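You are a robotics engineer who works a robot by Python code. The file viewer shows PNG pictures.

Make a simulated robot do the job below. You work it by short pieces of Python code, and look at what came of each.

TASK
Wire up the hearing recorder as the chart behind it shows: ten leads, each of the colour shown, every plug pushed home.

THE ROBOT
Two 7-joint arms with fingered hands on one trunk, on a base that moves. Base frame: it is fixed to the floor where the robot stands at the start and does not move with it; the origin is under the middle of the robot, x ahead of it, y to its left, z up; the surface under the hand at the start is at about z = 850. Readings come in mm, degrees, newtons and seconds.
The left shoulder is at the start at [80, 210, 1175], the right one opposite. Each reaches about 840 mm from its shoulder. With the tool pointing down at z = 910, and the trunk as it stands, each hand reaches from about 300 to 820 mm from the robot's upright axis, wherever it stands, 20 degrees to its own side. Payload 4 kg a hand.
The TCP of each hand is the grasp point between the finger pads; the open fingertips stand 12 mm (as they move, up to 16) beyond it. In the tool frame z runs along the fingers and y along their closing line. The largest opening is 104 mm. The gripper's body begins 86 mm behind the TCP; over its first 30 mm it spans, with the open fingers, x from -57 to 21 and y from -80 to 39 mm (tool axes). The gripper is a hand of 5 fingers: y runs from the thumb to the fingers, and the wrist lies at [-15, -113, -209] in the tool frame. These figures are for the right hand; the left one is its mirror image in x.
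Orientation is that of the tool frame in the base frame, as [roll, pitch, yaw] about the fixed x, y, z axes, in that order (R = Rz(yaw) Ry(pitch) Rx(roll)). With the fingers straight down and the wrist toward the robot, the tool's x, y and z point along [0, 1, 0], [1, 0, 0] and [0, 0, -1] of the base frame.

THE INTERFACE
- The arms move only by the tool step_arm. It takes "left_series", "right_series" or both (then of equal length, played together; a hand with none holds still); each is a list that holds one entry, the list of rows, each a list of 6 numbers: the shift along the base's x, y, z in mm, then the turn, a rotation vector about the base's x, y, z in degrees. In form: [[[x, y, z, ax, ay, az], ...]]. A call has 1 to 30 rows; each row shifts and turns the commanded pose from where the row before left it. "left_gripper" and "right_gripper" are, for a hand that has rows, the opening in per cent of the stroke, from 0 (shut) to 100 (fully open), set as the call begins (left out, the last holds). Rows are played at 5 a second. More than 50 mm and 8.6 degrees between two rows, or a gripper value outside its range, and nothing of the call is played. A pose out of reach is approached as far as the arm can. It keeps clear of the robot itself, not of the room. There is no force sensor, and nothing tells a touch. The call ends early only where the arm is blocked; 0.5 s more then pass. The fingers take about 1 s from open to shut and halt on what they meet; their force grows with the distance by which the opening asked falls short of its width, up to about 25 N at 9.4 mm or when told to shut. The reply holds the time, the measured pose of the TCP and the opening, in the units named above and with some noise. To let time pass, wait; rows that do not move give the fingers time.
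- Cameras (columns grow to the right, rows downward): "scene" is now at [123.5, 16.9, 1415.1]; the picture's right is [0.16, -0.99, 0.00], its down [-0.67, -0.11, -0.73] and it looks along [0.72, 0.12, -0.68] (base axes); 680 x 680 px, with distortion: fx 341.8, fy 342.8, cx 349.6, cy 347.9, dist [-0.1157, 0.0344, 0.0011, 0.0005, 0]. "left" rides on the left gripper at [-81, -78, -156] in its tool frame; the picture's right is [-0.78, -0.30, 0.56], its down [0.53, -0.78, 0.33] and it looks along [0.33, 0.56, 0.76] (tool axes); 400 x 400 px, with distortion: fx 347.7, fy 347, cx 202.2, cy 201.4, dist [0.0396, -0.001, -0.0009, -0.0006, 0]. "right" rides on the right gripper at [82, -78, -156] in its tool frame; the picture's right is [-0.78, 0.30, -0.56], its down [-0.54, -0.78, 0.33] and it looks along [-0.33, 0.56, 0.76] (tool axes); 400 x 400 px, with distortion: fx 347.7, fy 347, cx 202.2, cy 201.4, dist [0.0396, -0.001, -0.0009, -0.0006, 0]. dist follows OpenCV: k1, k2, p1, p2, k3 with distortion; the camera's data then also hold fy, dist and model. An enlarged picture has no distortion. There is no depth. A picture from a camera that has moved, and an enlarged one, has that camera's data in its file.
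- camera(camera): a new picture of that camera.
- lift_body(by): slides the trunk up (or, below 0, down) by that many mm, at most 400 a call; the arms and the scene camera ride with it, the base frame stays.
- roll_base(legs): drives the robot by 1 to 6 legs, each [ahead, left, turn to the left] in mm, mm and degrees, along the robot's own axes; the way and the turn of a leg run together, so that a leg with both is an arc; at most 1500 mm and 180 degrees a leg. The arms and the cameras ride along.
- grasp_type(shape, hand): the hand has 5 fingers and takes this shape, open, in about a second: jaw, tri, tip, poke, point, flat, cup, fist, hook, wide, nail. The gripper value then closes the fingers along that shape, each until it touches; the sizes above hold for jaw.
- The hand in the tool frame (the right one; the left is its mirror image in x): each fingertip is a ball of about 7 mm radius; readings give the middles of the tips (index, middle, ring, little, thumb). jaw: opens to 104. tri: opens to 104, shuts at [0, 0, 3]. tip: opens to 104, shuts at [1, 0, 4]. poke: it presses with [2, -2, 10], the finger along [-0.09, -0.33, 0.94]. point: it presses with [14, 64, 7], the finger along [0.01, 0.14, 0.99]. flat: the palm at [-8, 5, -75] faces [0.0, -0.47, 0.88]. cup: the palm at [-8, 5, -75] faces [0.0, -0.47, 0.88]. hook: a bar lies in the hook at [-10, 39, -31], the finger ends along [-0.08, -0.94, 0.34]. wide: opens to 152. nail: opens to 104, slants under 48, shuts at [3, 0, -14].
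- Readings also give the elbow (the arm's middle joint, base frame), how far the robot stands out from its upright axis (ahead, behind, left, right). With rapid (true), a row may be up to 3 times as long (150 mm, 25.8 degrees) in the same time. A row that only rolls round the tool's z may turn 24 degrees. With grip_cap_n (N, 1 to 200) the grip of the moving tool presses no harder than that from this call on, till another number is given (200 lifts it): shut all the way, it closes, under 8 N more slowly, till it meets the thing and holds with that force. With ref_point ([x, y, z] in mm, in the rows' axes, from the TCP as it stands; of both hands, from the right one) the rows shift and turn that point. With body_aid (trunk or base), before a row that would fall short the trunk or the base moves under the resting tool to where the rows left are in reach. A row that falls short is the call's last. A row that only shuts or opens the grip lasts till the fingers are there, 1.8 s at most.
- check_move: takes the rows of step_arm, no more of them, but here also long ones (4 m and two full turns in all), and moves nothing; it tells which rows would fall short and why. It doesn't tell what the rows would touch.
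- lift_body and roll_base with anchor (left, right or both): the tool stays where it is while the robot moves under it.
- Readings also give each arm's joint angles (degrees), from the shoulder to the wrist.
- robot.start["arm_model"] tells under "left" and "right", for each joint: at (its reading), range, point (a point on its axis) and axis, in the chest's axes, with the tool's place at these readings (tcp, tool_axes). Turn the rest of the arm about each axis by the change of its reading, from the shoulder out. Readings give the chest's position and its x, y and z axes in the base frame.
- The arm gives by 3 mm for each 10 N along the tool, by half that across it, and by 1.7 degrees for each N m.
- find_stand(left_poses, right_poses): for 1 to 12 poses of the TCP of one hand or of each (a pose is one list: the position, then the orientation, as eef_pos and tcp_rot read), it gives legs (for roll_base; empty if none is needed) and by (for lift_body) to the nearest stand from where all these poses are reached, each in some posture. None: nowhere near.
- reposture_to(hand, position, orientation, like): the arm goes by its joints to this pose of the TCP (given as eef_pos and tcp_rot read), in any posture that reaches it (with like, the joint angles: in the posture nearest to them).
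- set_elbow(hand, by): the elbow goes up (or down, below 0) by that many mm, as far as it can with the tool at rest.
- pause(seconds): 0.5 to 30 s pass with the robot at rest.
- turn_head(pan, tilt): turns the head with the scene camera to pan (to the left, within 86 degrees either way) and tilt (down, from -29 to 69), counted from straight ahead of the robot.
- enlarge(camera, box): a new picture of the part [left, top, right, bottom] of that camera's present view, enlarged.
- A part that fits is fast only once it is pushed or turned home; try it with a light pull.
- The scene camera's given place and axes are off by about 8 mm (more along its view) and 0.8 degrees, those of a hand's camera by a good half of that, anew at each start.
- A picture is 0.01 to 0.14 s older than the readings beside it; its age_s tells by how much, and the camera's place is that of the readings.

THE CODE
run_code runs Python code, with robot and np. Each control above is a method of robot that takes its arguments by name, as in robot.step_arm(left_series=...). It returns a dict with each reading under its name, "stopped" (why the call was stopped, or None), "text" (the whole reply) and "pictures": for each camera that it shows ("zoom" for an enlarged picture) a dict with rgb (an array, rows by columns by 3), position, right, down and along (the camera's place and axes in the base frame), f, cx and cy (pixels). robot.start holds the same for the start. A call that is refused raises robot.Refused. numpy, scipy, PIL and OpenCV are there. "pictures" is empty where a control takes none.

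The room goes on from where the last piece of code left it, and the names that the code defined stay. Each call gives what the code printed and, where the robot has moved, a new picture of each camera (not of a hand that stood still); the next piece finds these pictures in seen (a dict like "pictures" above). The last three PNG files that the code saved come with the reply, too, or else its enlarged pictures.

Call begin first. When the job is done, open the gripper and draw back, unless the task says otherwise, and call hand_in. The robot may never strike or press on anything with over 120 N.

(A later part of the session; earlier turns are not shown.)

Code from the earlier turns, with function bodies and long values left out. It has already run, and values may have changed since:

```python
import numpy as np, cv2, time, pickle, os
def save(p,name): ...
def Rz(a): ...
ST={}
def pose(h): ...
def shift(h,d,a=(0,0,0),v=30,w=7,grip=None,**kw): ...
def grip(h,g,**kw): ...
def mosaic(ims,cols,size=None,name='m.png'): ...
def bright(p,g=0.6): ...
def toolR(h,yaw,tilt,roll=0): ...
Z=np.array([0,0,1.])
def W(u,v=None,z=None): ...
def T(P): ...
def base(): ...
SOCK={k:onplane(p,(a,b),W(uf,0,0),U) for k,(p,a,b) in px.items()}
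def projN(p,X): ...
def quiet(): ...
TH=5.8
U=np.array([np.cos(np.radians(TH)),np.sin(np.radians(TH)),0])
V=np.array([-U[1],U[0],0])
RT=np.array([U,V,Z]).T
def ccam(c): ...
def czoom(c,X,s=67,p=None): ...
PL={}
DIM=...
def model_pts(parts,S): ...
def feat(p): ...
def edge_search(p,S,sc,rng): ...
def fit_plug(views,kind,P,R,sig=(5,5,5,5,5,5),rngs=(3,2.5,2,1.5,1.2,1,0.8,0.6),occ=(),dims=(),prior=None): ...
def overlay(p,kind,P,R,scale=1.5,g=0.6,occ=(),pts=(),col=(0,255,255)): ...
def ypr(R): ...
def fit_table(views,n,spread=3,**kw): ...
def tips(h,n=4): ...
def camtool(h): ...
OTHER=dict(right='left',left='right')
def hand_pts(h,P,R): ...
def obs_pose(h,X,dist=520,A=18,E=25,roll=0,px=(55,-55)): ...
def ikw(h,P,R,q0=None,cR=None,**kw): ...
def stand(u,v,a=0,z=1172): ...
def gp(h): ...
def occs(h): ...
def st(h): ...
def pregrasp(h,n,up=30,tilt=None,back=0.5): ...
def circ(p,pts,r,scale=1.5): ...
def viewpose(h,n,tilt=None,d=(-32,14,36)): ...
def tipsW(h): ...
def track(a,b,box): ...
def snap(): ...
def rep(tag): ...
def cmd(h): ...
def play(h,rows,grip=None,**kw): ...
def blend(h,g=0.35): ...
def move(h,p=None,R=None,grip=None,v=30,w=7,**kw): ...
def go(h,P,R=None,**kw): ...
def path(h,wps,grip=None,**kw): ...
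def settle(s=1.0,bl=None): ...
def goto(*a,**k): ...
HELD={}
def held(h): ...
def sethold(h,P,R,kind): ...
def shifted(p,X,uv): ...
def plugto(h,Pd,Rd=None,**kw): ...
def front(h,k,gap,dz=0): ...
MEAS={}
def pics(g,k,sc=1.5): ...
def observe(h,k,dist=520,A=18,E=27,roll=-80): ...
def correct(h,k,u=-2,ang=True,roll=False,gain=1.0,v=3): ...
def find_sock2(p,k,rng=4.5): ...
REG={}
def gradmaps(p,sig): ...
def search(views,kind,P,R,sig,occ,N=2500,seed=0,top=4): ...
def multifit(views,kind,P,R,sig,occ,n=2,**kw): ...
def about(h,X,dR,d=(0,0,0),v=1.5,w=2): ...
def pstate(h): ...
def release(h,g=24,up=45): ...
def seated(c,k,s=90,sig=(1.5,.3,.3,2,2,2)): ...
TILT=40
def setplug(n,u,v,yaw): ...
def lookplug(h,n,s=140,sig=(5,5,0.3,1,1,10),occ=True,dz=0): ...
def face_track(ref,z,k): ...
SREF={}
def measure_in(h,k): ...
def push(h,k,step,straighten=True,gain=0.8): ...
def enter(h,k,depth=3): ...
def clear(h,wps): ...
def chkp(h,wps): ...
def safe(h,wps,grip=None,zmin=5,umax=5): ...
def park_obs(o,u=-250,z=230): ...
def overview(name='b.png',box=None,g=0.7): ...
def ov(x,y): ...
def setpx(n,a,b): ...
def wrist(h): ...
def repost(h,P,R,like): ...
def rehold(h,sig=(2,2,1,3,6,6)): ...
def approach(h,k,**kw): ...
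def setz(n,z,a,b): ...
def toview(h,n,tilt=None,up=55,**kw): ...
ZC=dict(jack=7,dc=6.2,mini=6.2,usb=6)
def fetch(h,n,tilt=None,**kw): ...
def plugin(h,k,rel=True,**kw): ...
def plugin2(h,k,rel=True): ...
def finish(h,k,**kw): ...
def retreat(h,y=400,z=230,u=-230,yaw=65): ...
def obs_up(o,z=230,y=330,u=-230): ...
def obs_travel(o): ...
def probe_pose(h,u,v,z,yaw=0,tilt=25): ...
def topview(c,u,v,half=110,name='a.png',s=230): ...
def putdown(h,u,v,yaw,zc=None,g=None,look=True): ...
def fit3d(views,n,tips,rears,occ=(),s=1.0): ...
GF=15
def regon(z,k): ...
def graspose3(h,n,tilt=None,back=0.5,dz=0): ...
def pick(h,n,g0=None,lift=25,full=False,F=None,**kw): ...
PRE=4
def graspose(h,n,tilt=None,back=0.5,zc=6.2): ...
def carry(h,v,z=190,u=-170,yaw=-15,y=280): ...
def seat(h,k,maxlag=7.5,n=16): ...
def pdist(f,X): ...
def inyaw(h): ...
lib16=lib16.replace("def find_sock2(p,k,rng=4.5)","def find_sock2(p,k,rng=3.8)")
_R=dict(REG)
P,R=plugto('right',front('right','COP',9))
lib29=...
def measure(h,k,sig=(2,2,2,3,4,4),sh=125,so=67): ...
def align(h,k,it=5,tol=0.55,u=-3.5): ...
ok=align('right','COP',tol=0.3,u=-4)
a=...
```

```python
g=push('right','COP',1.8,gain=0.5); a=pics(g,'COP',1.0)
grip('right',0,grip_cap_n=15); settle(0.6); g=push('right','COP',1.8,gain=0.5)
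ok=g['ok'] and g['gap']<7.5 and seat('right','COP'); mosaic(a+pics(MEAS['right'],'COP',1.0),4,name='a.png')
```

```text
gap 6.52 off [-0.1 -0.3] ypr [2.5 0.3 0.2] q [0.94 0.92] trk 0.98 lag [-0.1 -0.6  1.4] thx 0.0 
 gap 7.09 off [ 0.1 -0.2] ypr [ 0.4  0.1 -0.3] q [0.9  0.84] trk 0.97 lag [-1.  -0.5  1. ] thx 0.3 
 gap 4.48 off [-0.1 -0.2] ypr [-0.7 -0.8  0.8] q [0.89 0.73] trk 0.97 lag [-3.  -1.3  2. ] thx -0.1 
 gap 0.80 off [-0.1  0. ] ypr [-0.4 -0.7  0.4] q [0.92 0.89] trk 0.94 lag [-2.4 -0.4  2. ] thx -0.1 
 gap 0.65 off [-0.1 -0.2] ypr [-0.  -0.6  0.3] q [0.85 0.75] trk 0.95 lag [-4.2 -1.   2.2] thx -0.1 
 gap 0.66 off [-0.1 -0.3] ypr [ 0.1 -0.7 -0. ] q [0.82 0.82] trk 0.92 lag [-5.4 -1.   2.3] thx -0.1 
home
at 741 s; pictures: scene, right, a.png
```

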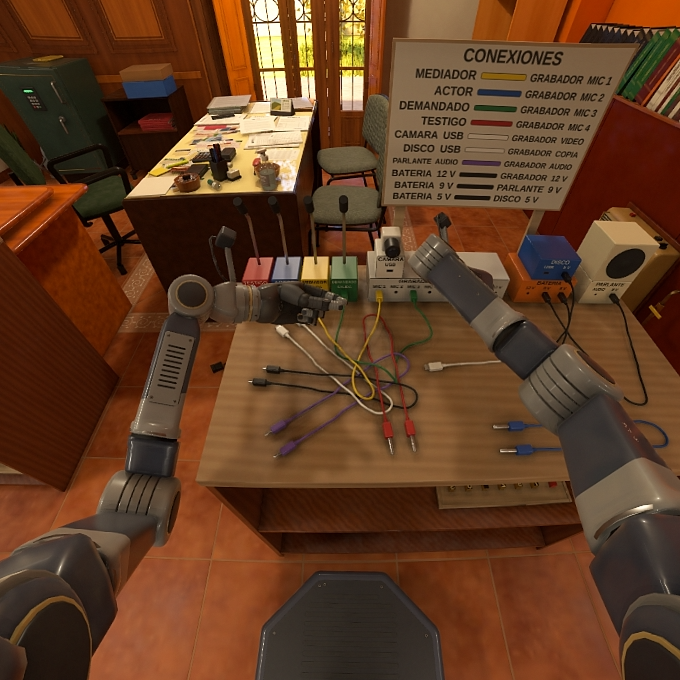

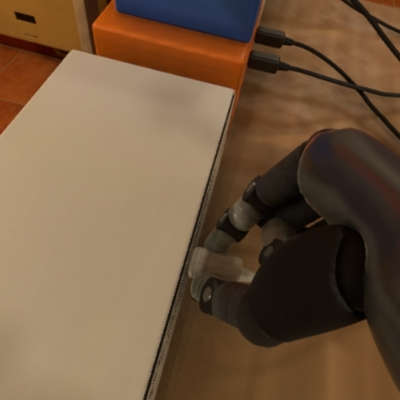

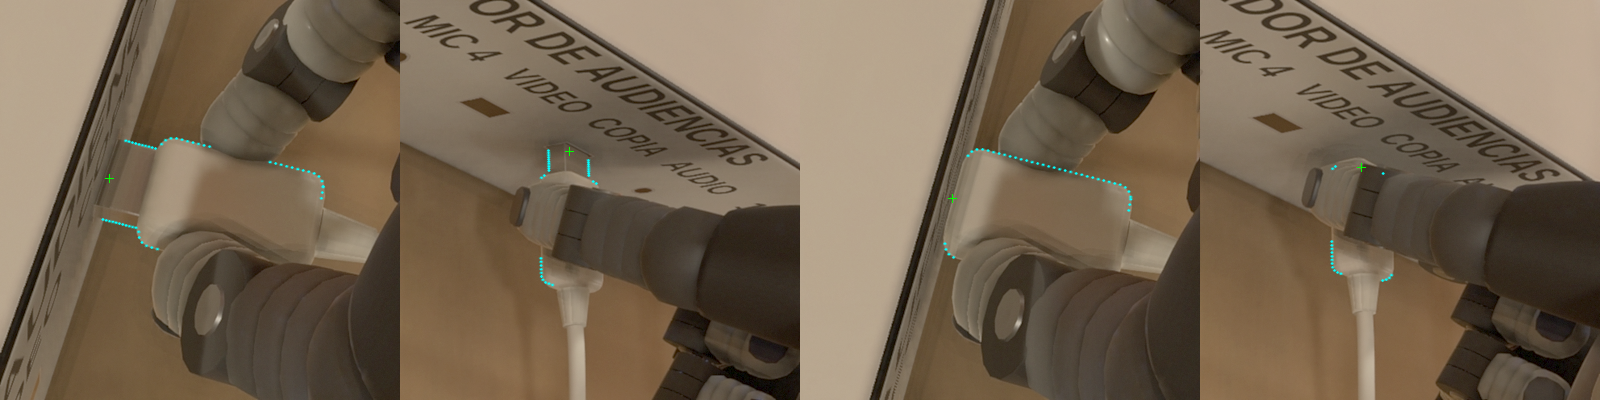

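```python
a=bright(czoom('right',SOCK['COP']-4*U,50))
finish('right','COP')
b=bright(czoom('right',SOCK['COP']-6*U,60)); print(T(ccam('right')['position']))
mosaic([a,b,bright(czoom('left',SOCK['COP']-8*U,50))],3,500,name='a.png')
```

```text
after release gap 0.32 [ 0.1 -0.2 -1.9] [0.96] trk 0.95
[-27.75  61.01 252.44]
at 746 s; pictures: scene, right, a.png
```

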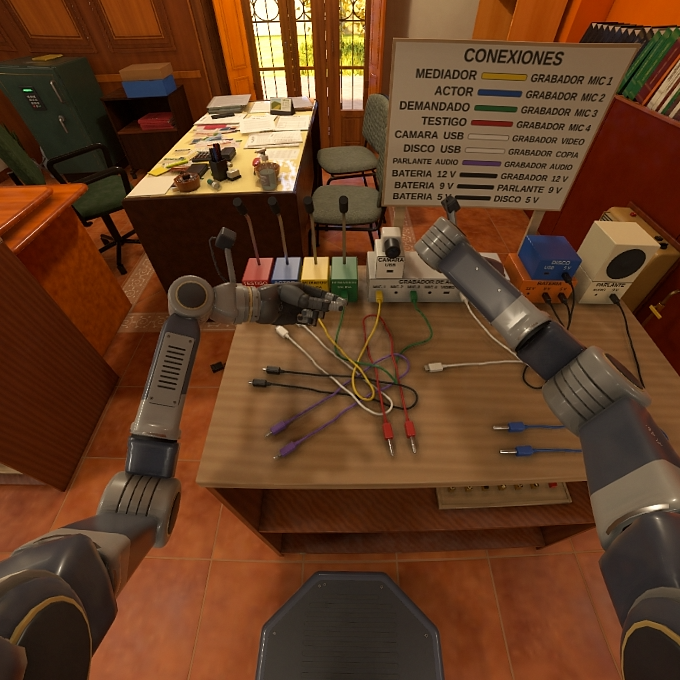

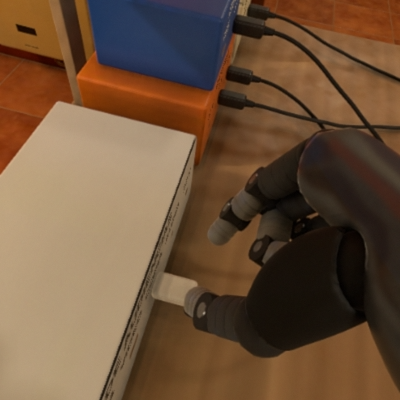

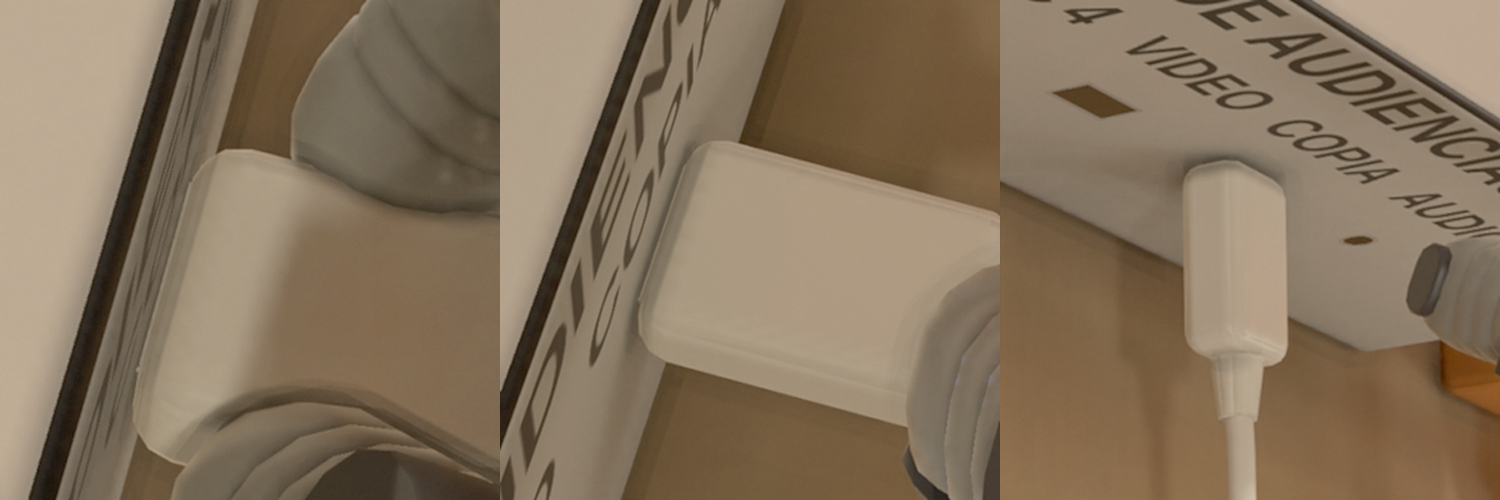

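```python
obs_travel('left'); shift('right',Z*40-U*60)
setplug('wm1',-203,52,92); f=toview('right','wm1',sig=(8,8,.3,1,1,14)); save(f['im'],'b.png')
z=topview('scene',-230,-10,160,s=170)
```

```text
right tcp [-216.6   15.6   44.3] w 28.6 q [ 75.  51. -79.  93.  79. -54.  17.] elb [-629. -188.  128.]
wm1 C [-199.5   69.5    4.7] ypr [97.3  0.   0.2] q [0.92] [153] moved [ 3.5 17.5 -0. ]
at 753 s; pictures: scene, right, left, b.png, a.png
```

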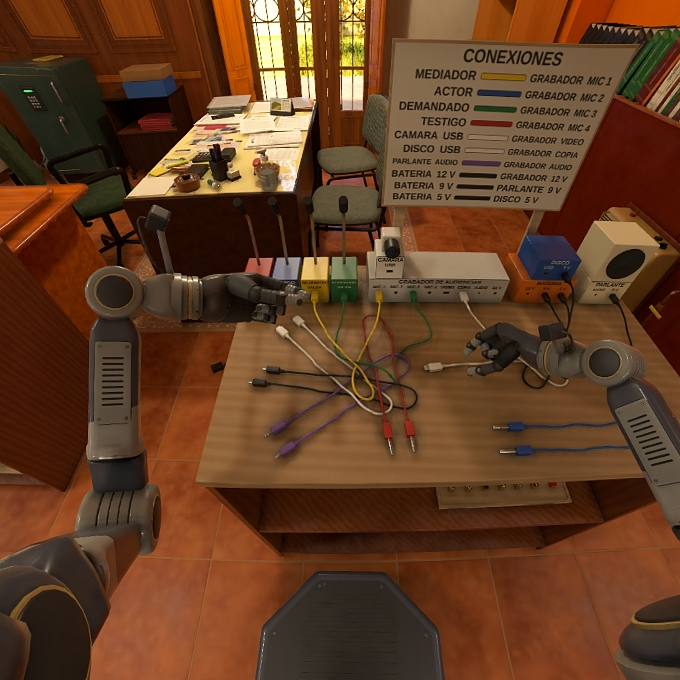

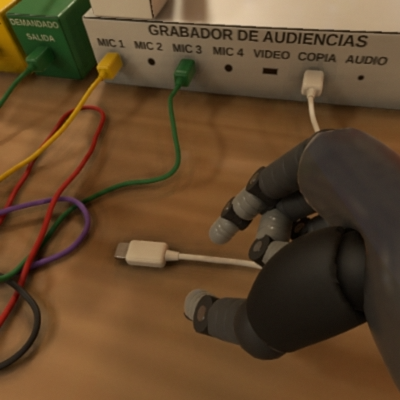

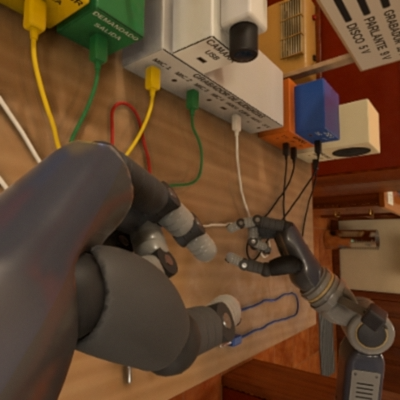

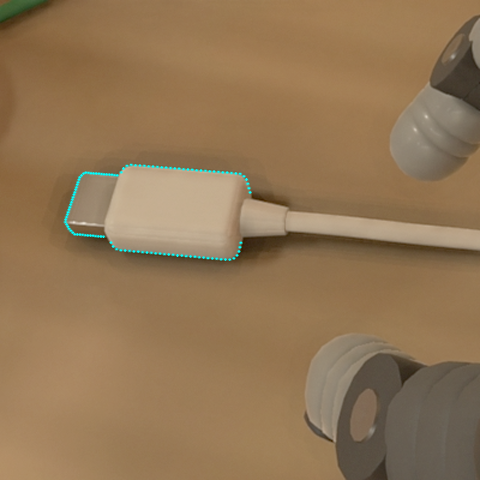

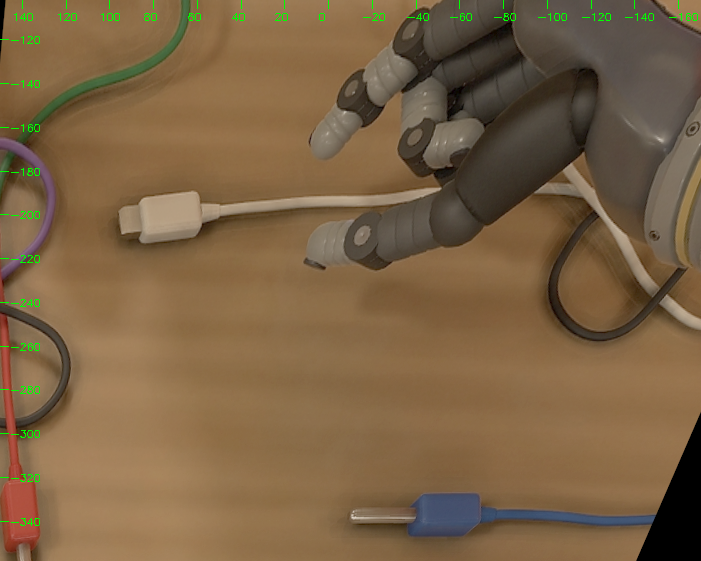

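```python
R=toolR('right',TH+97,22); it=np.array([0.2,21.5,4.1]); X=W(-178,40,7.0); P=X-R@it
safe('right',[(P+Z*35,R,15,5),(P+Z*8,R,6,4),(P,R,2.5,4),(P-U*105-V*18,R,6,4),(P-U*102-V*18+Z*35,R,8,4)],grip=28)
retreat('right',260,190,-260,85); goto(-738,480)
im=overview('a.png')
```

```text
base [-738.81  478.74   -1.4 ]
at 766 s; pictures: scene, right, left, a.png
```

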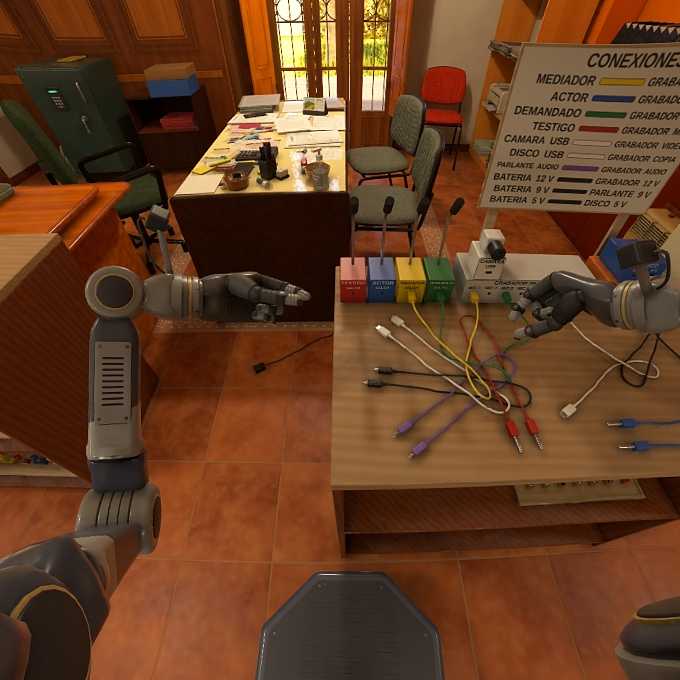

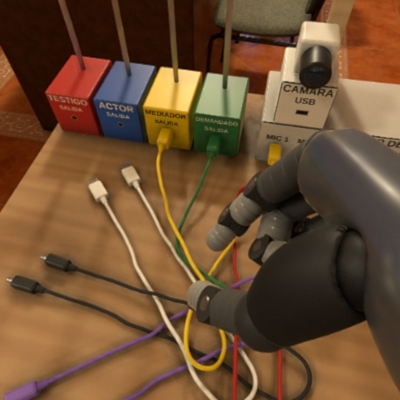

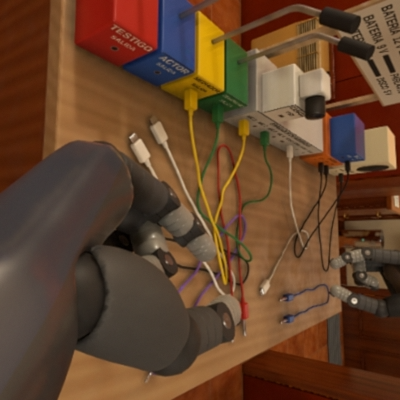

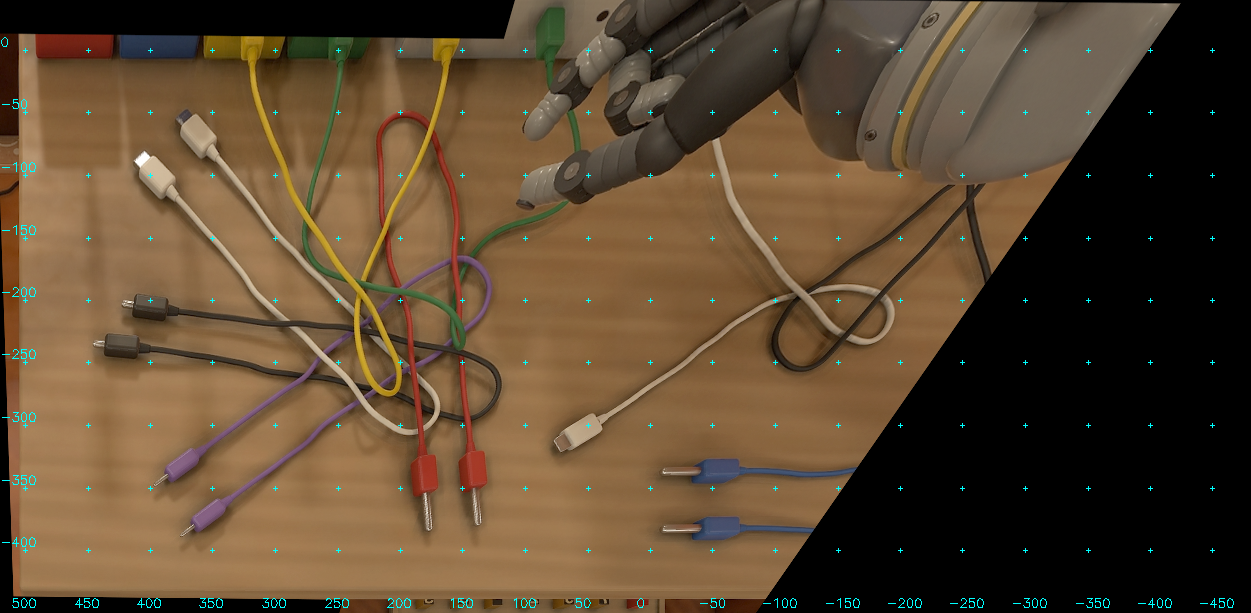

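```python
setpx('wm1',(583,431),(557,447)); setpx('kl1',(149,306),(123,303)); setpx('kl2',(121,346),(94,343))
ok=fetch('right','kl1',g0=19,F=12)
```

```text
wm1 [-305.   54.] 122
kl1 [-205.  401.] 83
kl2 [-237.  423.] 84
right tcp [-220.   368.5   44.1] w 25.1 q [ 63.  47. -89. 107.  40. -49.  64.] elb [-585.   57.  116.]
kl1 C [-206.4  399.8    6.1] ypr [81.8 -0.1  0.2] q [0.73] [135] moved [-1.6 -1.   0. ]
picked: z lag 0.7 w 11.0 ypr [83.7 -1.6  0.3] q [0.77] tips in plug [[-11.6, -11.5, 2.1], [-11.3, 10.7, 1.3]] tool [1.5, 10.1, 3.7] [0.1, -12.0, 2.3]
at 777 s; pictures: scene, right, a.png
```

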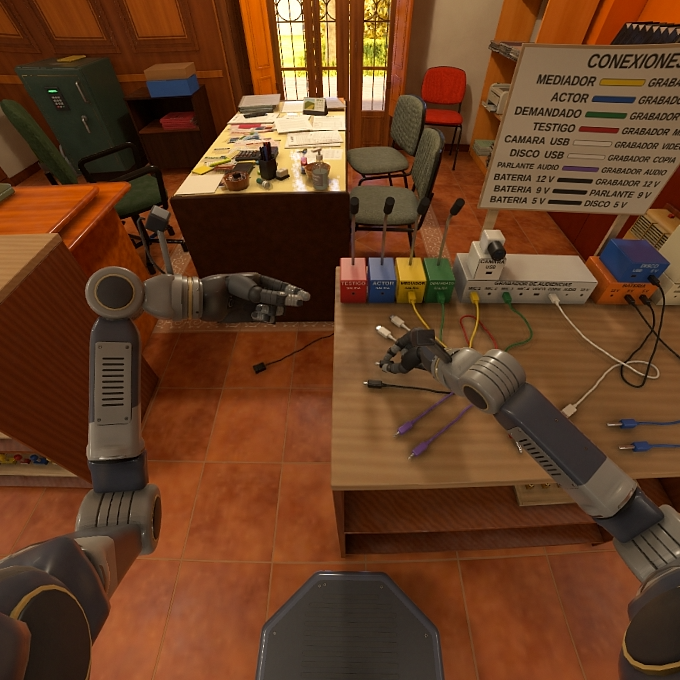

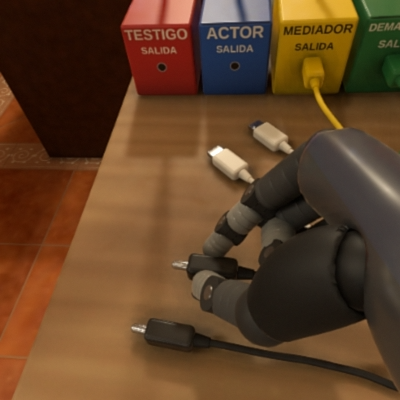

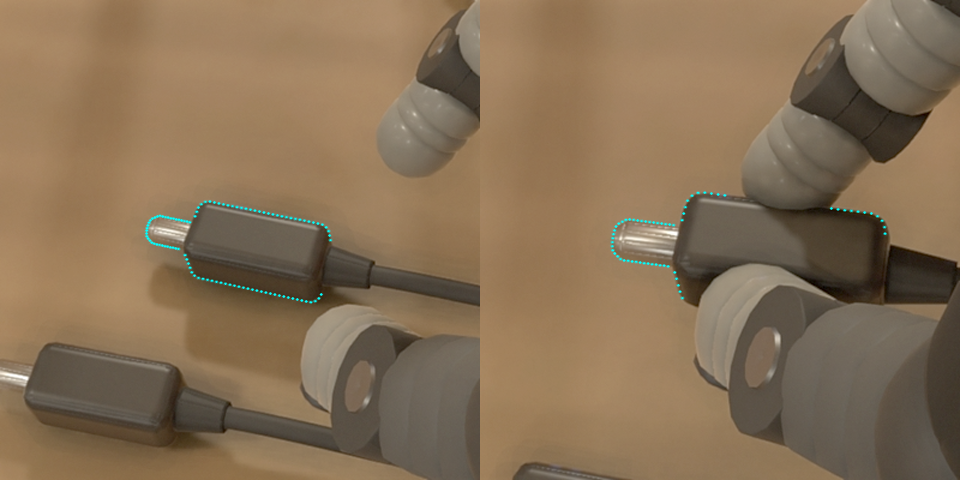

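```python
R=toolR('right',TH+95,40)
safe('right',[(W(-270,380,70),R,12,4),(W(-330,320,125),R,12,4),(W(-360,245,175),R,12,4)]); settle(0.8); st('right')
a=czoom('scene',W(-270,220,60),200); b=czoom('left',W(-280,200,60),200)
mosaic([bright(a),bright(b)],2,640,name='a.png')
```

```text
right tcp [-361.4  246.3  175.3] w 10.3 q [ 96.  68. -75. 120. 102. -66.  26.] elb [-719.   -3.  201.]
at 784 s; pictures: scene, right, a.png
```

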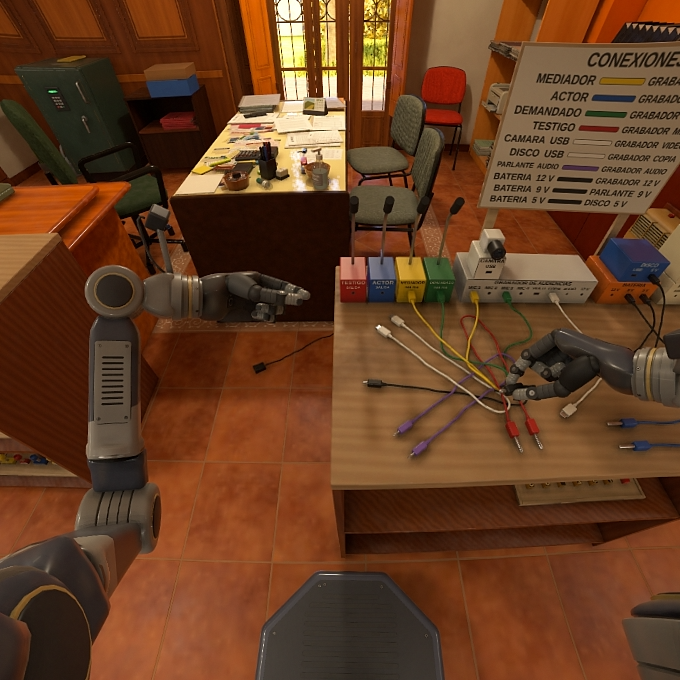

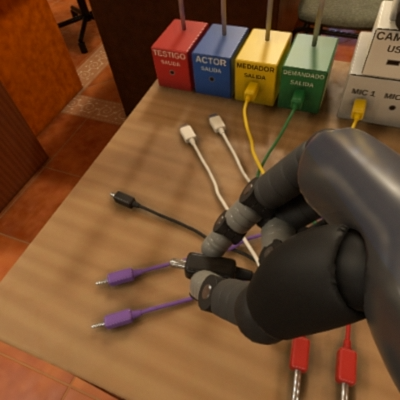

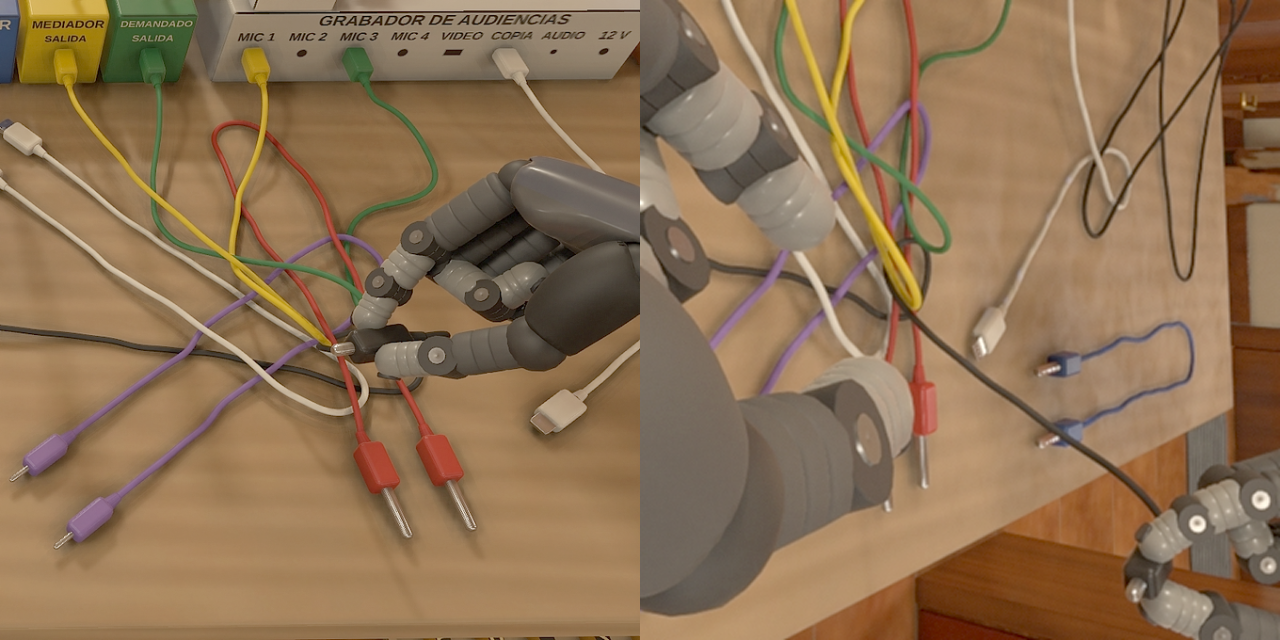

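```python
ims=[]
go('right',W(-375,235,190),toolR('right',TH+80,40),v=10)
goto(-738,400); ims.append(bright(czoom('scene',W(-280,170,40),190)))
goto(-738,320); ims.append(bright(czoom('scene',W(-280,150,40),190)))
st('right'); mosaic(ims,2,640,name='a.png')
```

```text
base [-737.    396.63   -1.5 ]
base [-740.01  317.53   -1.4 ]
right tcp [-375.6   78.1  190.5] w 10.4 q [105.  69. -73. 131.  93. -64.  44.] elb [-761. -153.  211.]
at 790 s; pictures: scene, right, left, a.png
```

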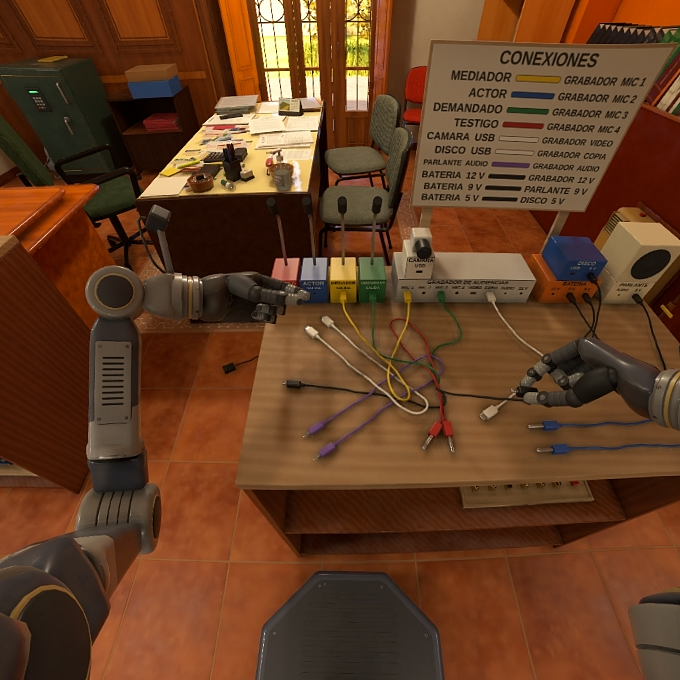

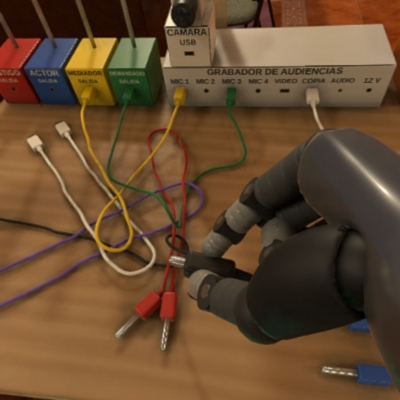

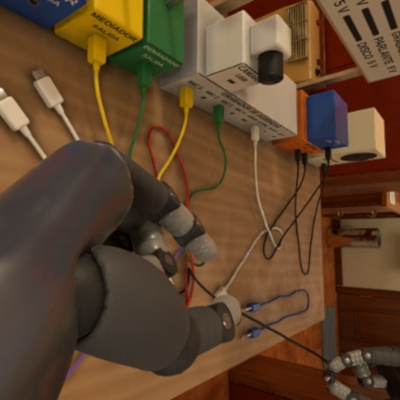

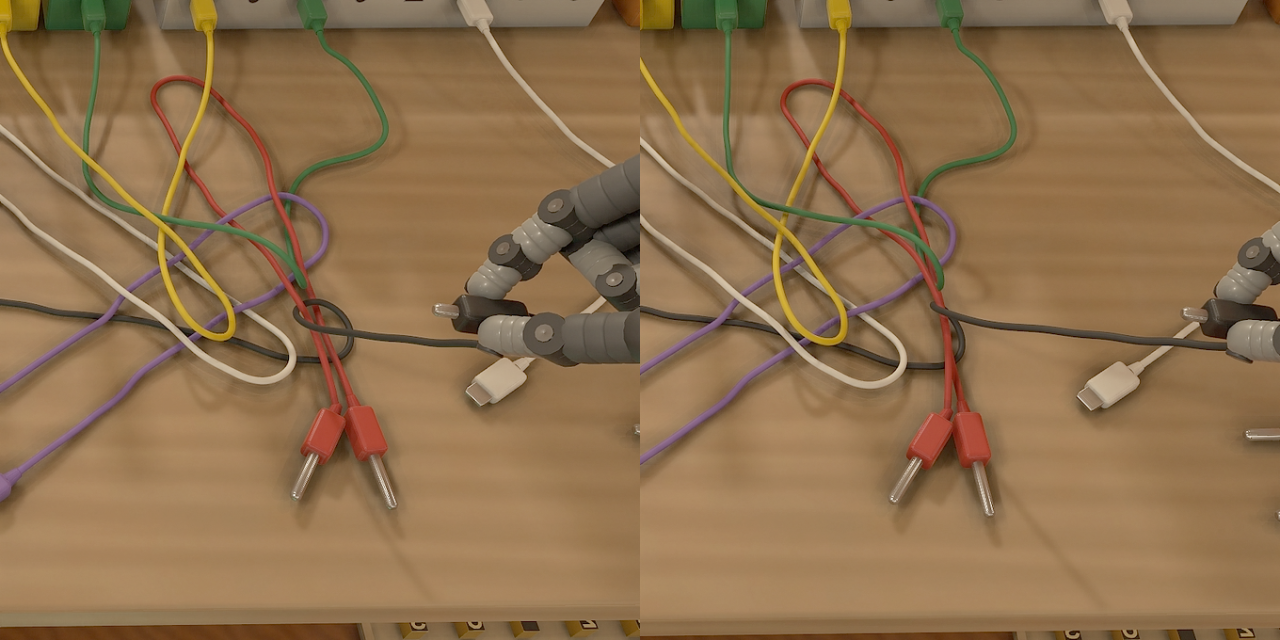

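```python
print(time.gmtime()[3:6])
goto(-738,480)
safe('right',[(W(-365,260,150),toolR('right',TH+100,40),12,4),(W(-375,290,80),toolR('right',TH+120,40),12,4)]); settle(0.8); st('right'); g=rehold('right')
a=czoom('scene',W(-280,200,20),170); b=czoom('left',W(-290,190,20),150)
mosaic([bright(a),bright(b)],2,640,name='a.png')
```

```text
(3, 23, 39)
base [-738.26  481.19   -1.4 ]
right tcp [-373.3  289.5   79.4] w 12.5 q [ 88.  58. -87. 108. 103. -72.  -4.] elb [-679.   15.  160.]
rehold q [0.89] turned [ 0.2 -2.7 -2.5] shift [ 1.7 -0.9  0.8] w 12.5
at 797 s; pictures: scene, right, left, a.png
```

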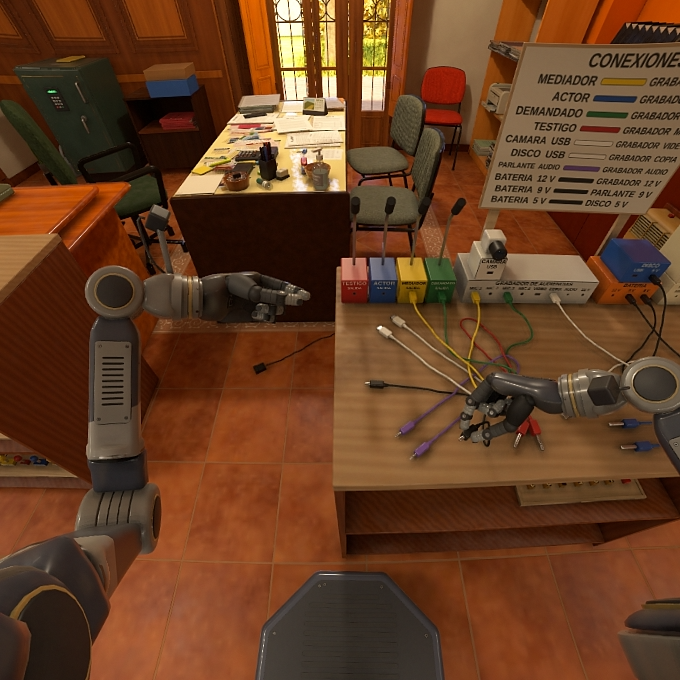

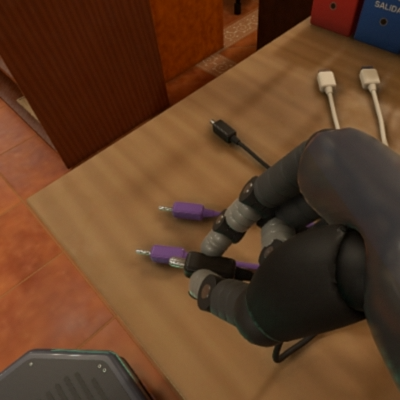

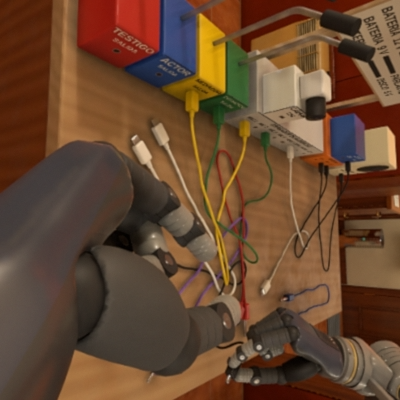

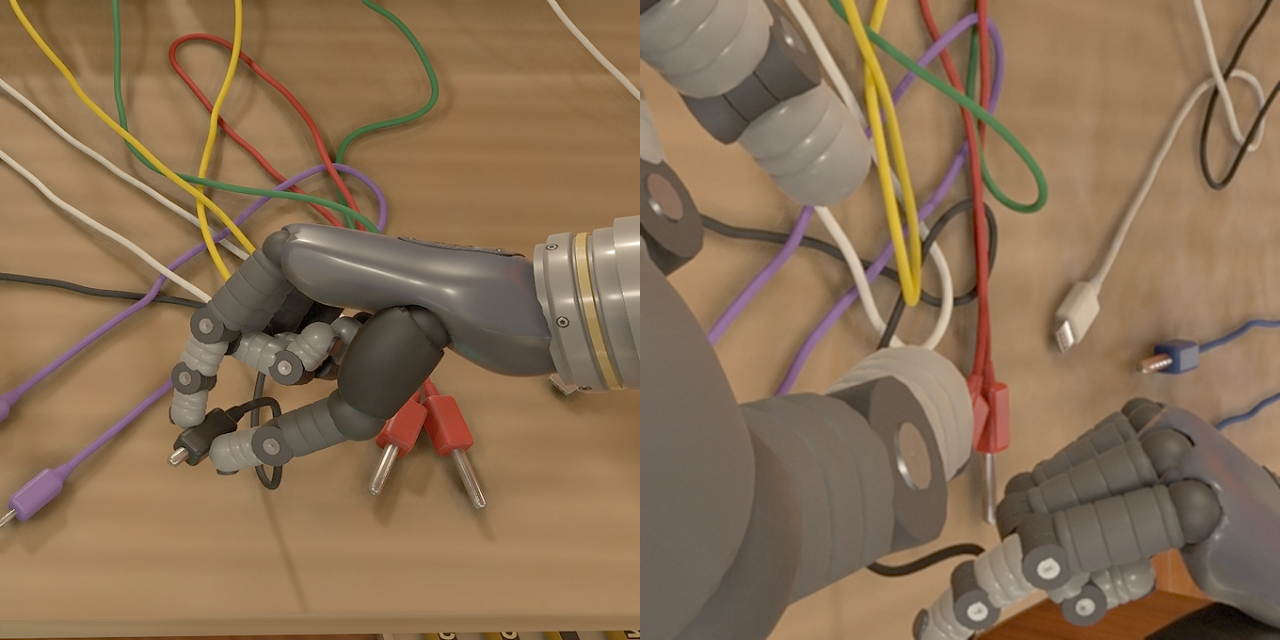

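```python
safe('right',[(W(-385,420,70),toolR('right',TH+110,40),10,4)]); settle(0.8); st('right')
a=czoom('scene',W(-310,270,20),220); save(bright(a),'a.png')
```

```text
right tcp [-384.4  420.3   69.1] w 12.0 q [  78.   49. -100.  125.   68.  -56.   34.] elb [-641.   41.  129.]
at 801 s; pictures: scene, right, a.png
```

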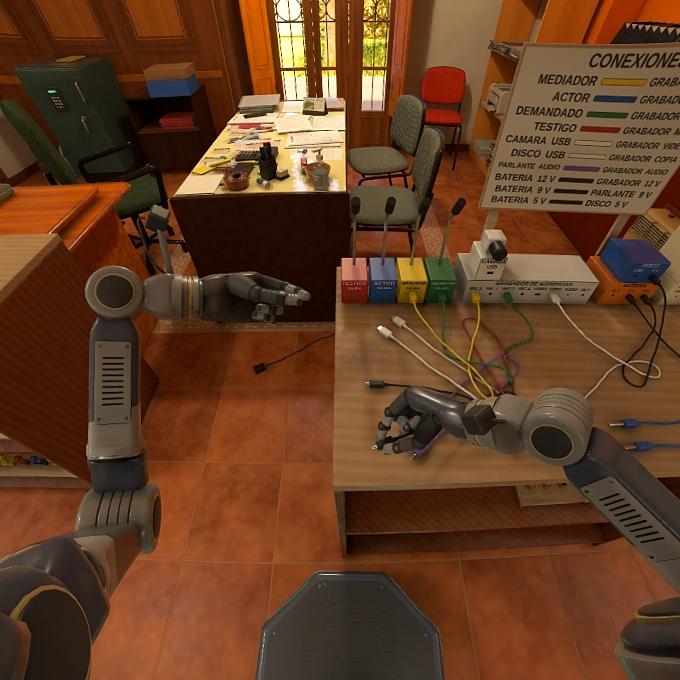

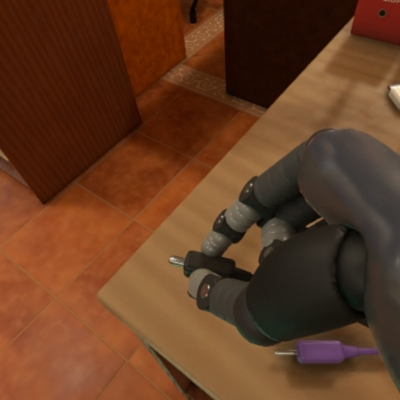

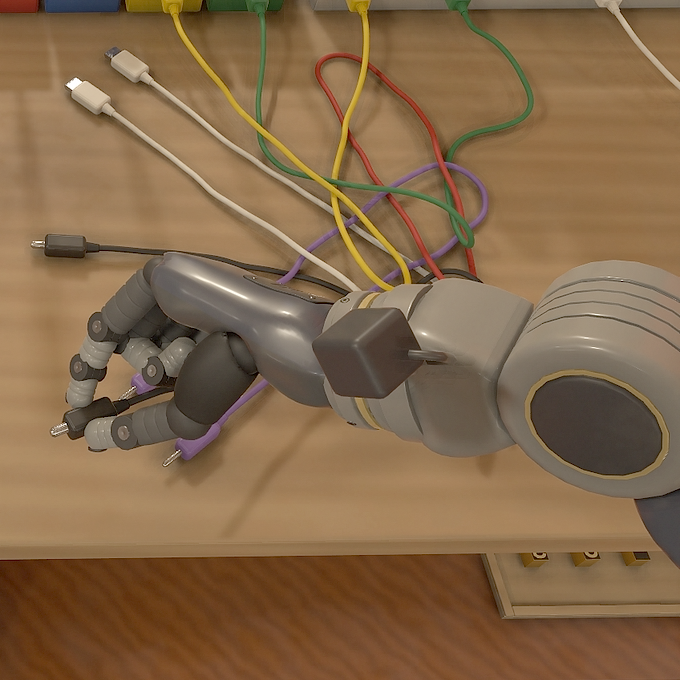

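```python
import glob
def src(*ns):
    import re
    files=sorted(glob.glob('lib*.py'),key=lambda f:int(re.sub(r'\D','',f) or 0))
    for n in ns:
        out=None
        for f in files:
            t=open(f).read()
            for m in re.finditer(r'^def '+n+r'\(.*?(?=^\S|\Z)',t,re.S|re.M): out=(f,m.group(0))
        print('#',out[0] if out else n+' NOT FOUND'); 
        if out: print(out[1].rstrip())
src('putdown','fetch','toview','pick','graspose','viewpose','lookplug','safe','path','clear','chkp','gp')
```

```text
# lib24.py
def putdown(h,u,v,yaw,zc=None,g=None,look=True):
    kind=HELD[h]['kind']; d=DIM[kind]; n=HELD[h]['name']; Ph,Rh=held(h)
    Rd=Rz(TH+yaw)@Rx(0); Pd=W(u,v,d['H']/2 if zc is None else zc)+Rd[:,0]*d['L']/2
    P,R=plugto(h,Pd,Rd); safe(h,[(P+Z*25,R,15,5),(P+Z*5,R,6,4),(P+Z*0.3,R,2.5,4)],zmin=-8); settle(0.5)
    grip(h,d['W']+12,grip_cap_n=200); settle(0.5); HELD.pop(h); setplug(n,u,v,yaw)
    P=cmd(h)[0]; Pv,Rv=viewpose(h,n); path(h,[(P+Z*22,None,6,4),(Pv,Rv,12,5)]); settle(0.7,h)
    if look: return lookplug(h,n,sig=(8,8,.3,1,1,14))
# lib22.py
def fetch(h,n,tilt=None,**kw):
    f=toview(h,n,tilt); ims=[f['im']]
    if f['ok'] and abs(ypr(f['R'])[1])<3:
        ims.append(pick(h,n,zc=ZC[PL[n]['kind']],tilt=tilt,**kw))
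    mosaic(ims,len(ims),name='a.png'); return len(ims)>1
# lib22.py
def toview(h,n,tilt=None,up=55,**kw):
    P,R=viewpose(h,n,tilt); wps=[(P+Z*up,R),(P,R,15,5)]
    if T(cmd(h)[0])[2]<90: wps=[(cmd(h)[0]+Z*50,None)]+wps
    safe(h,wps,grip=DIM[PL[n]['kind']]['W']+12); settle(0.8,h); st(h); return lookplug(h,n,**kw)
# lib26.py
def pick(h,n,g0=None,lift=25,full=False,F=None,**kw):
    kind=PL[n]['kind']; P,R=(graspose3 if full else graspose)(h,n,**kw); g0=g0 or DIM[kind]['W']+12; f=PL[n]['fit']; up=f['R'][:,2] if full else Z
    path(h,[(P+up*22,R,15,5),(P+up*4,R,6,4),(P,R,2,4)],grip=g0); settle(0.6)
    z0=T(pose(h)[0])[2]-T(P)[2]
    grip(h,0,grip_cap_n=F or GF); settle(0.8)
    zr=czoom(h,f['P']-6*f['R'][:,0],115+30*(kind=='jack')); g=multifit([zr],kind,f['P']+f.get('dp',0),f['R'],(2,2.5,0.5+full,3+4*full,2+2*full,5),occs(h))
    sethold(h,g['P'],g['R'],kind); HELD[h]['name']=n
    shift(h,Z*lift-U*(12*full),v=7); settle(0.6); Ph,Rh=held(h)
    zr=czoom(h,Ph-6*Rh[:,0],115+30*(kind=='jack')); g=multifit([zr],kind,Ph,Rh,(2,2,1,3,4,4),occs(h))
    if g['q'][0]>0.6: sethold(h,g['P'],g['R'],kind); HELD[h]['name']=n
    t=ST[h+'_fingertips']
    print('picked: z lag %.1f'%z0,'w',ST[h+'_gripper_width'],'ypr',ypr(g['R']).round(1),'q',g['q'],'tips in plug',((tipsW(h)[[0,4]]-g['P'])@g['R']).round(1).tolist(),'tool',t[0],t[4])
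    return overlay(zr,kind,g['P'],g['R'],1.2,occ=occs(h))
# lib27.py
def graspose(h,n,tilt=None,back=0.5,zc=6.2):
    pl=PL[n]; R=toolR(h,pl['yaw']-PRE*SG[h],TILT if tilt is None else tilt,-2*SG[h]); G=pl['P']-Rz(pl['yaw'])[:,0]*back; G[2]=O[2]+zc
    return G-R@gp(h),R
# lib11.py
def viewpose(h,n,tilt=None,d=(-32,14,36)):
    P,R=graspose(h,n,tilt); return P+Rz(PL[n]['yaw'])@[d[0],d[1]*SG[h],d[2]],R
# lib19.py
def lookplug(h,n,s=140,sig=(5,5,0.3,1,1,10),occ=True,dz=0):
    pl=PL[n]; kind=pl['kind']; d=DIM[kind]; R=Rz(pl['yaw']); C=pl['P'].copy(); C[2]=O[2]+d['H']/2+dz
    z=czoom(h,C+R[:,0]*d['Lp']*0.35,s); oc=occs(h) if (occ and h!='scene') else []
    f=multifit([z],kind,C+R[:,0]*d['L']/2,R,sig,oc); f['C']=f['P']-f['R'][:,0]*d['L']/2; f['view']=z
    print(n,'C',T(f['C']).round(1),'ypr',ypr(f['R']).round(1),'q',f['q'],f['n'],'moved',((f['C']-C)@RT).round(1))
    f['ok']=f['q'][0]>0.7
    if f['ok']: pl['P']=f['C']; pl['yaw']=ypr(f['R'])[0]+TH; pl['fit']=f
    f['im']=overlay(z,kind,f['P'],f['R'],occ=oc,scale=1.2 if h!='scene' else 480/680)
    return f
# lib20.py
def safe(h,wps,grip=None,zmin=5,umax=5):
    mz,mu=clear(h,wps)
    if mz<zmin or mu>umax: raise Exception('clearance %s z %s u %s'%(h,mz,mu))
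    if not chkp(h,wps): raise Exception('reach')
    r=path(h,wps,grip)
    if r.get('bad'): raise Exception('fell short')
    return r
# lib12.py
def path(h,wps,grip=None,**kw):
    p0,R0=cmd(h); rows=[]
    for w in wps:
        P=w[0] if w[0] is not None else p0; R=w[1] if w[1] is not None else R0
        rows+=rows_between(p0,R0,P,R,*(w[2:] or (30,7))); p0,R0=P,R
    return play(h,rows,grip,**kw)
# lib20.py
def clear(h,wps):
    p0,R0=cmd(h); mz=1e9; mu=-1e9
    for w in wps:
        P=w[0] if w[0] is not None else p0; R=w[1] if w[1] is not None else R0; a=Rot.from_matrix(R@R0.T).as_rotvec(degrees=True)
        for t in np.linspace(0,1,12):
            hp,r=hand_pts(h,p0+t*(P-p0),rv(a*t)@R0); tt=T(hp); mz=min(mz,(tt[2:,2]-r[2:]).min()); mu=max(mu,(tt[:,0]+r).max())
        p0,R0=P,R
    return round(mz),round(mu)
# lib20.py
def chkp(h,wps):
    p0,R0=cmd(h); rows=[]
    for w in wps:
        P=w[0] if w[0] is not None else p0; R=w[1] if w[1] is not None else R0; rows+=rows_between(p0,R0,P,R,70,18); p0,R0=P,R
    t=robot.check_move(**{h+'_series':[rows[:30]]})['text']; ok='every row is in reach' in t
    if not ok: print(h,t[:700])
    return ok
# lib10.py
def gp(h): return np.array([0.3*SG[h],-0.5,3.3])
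at 801 s; pictures: none, as the robot has not moved
```

```python
print(base(), T(cmd('right')[0]), T(cmd('left')[0]))
im=overview('b.png'); p=ccam('scene'); save(bright(p,0.7),'a.png')
print({k:(T(v['P']).round(0).tolist(),round(v['yaw']-TH)) for k,v in PL.items()})
print(DIM, ZC, GF, TILT, PRE)
```

```text
[-738.27  481.09   -1.4 ] [-385.  420.   70.] [-231.24  549.71  221.7 ]
{'y1': ([-90.0, -236.0, 7.0], -58), 'y2': ([-131.0, -285.0, 7.0], -68), 'g1': ([-44.0, 47.0, 10.0], -17), 'g2': ([-82.0, -105.0, 7.0], -66), 'b1': ([-337.0, -55.0, 8.0], 92), 'b2': ([-383.0, -55.0, 8.0], 93), 'r1': ([-340.0, 180.0, 8.0], -171), 'r2': ([-338.0, 139.0, 8.0], -175), 'p1': ([-334.0, 372.0, 7.0], 123), 'p2': ([-372.0, 351.0, 7.0], 126), 'kl1': ([-206.0, 400.0, 6.0], 82), 'kl2': ([-237.0, 423.0, 6.0], 84), 'km1': ([-242.0, -296.0, 6.0], -91), 'km2': ([-294.0, -303.0, 6.0], -64), 'kr1': ([-102.0, -384.0, 6.0], -13), 'kr2': ([-103.0, -430.0, 6.0], 0), 'wl1': ([-69.0, 359.0, 6.0], 38), 'wl2': ([-101.0, 393.0, 6.0], 40), 'wm1': ([-305.0, 54.0, 5.0], 122), 'wm2': ([-20.0, -31.0, 21.0], 18)}
{'jack': {'L': 27.13669696534899, 'W': 14.393007023114176, 'H': 14.393007023114176, 'r': 2.2, 'Lp': 29.189141945296615, 'a': 3.175, 'b': 3.175, 'c': 0.8}, 'dc': {'L': 26.7, 'W': 12.2, 'H': 12.2, 'r': 2.2, 'Lp': 9.3, 'a': 2.75, 'b': 2.75, 'c': 0.8}, 'mini': {'L': 30, 'W': 13, 'H': 13, 'r': 2.2, 'Lp': 15, 'a': 1.75, 'b': 1.75, 'c': 0.6}, 'usb': {'L': 26.8, 'W': 16.5, 'H': 9.4, 'r': 2.2, 'Lp': 9.0, 'a': 6, 'b': 2.25, 'c': 0.7}} {'jack': 7, 'dc': 6.2, 'mini': 6.2, 'usb': 5.5} 15 40 4
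at 801 s; pictures: b.png, a.png
```

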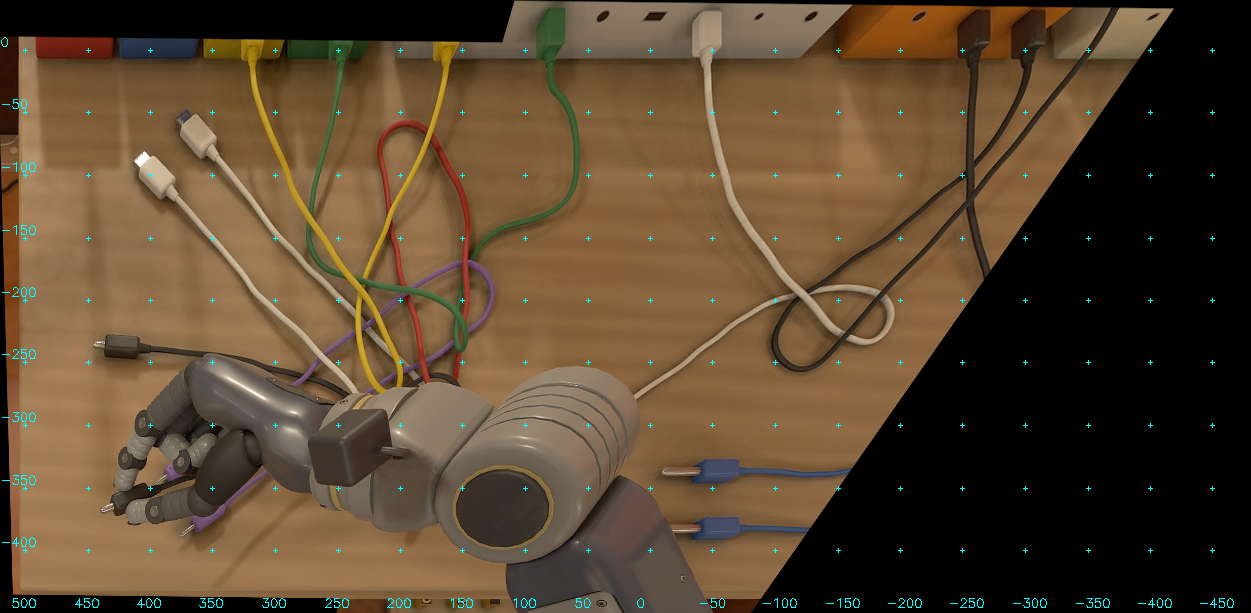

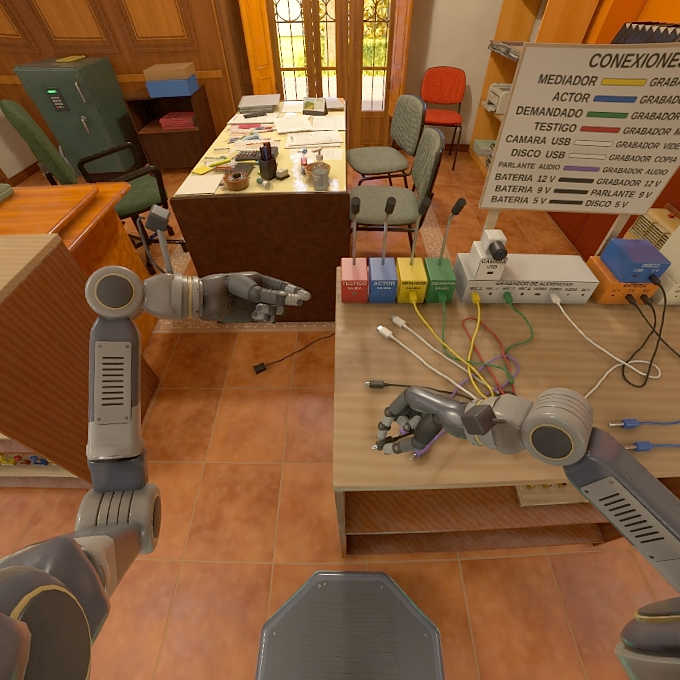

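```python
h='right'
g=rehold(h)
f=putdown(h,-293,425,95)
save(f['im'],'a.png')
```

```text
rehold q [0.94] turned [ 0.4 -0.4 -1.6] shift [ 0.6 -1.2  0.2] w 12.0
kl1 C [-293.6  423.9    6.1] ypr [86.8 -0.   0.2] q [0.5] [133] moved [-0.6 -1.1  0. ]
at 810 s; pictures: scene, right, a.png
```

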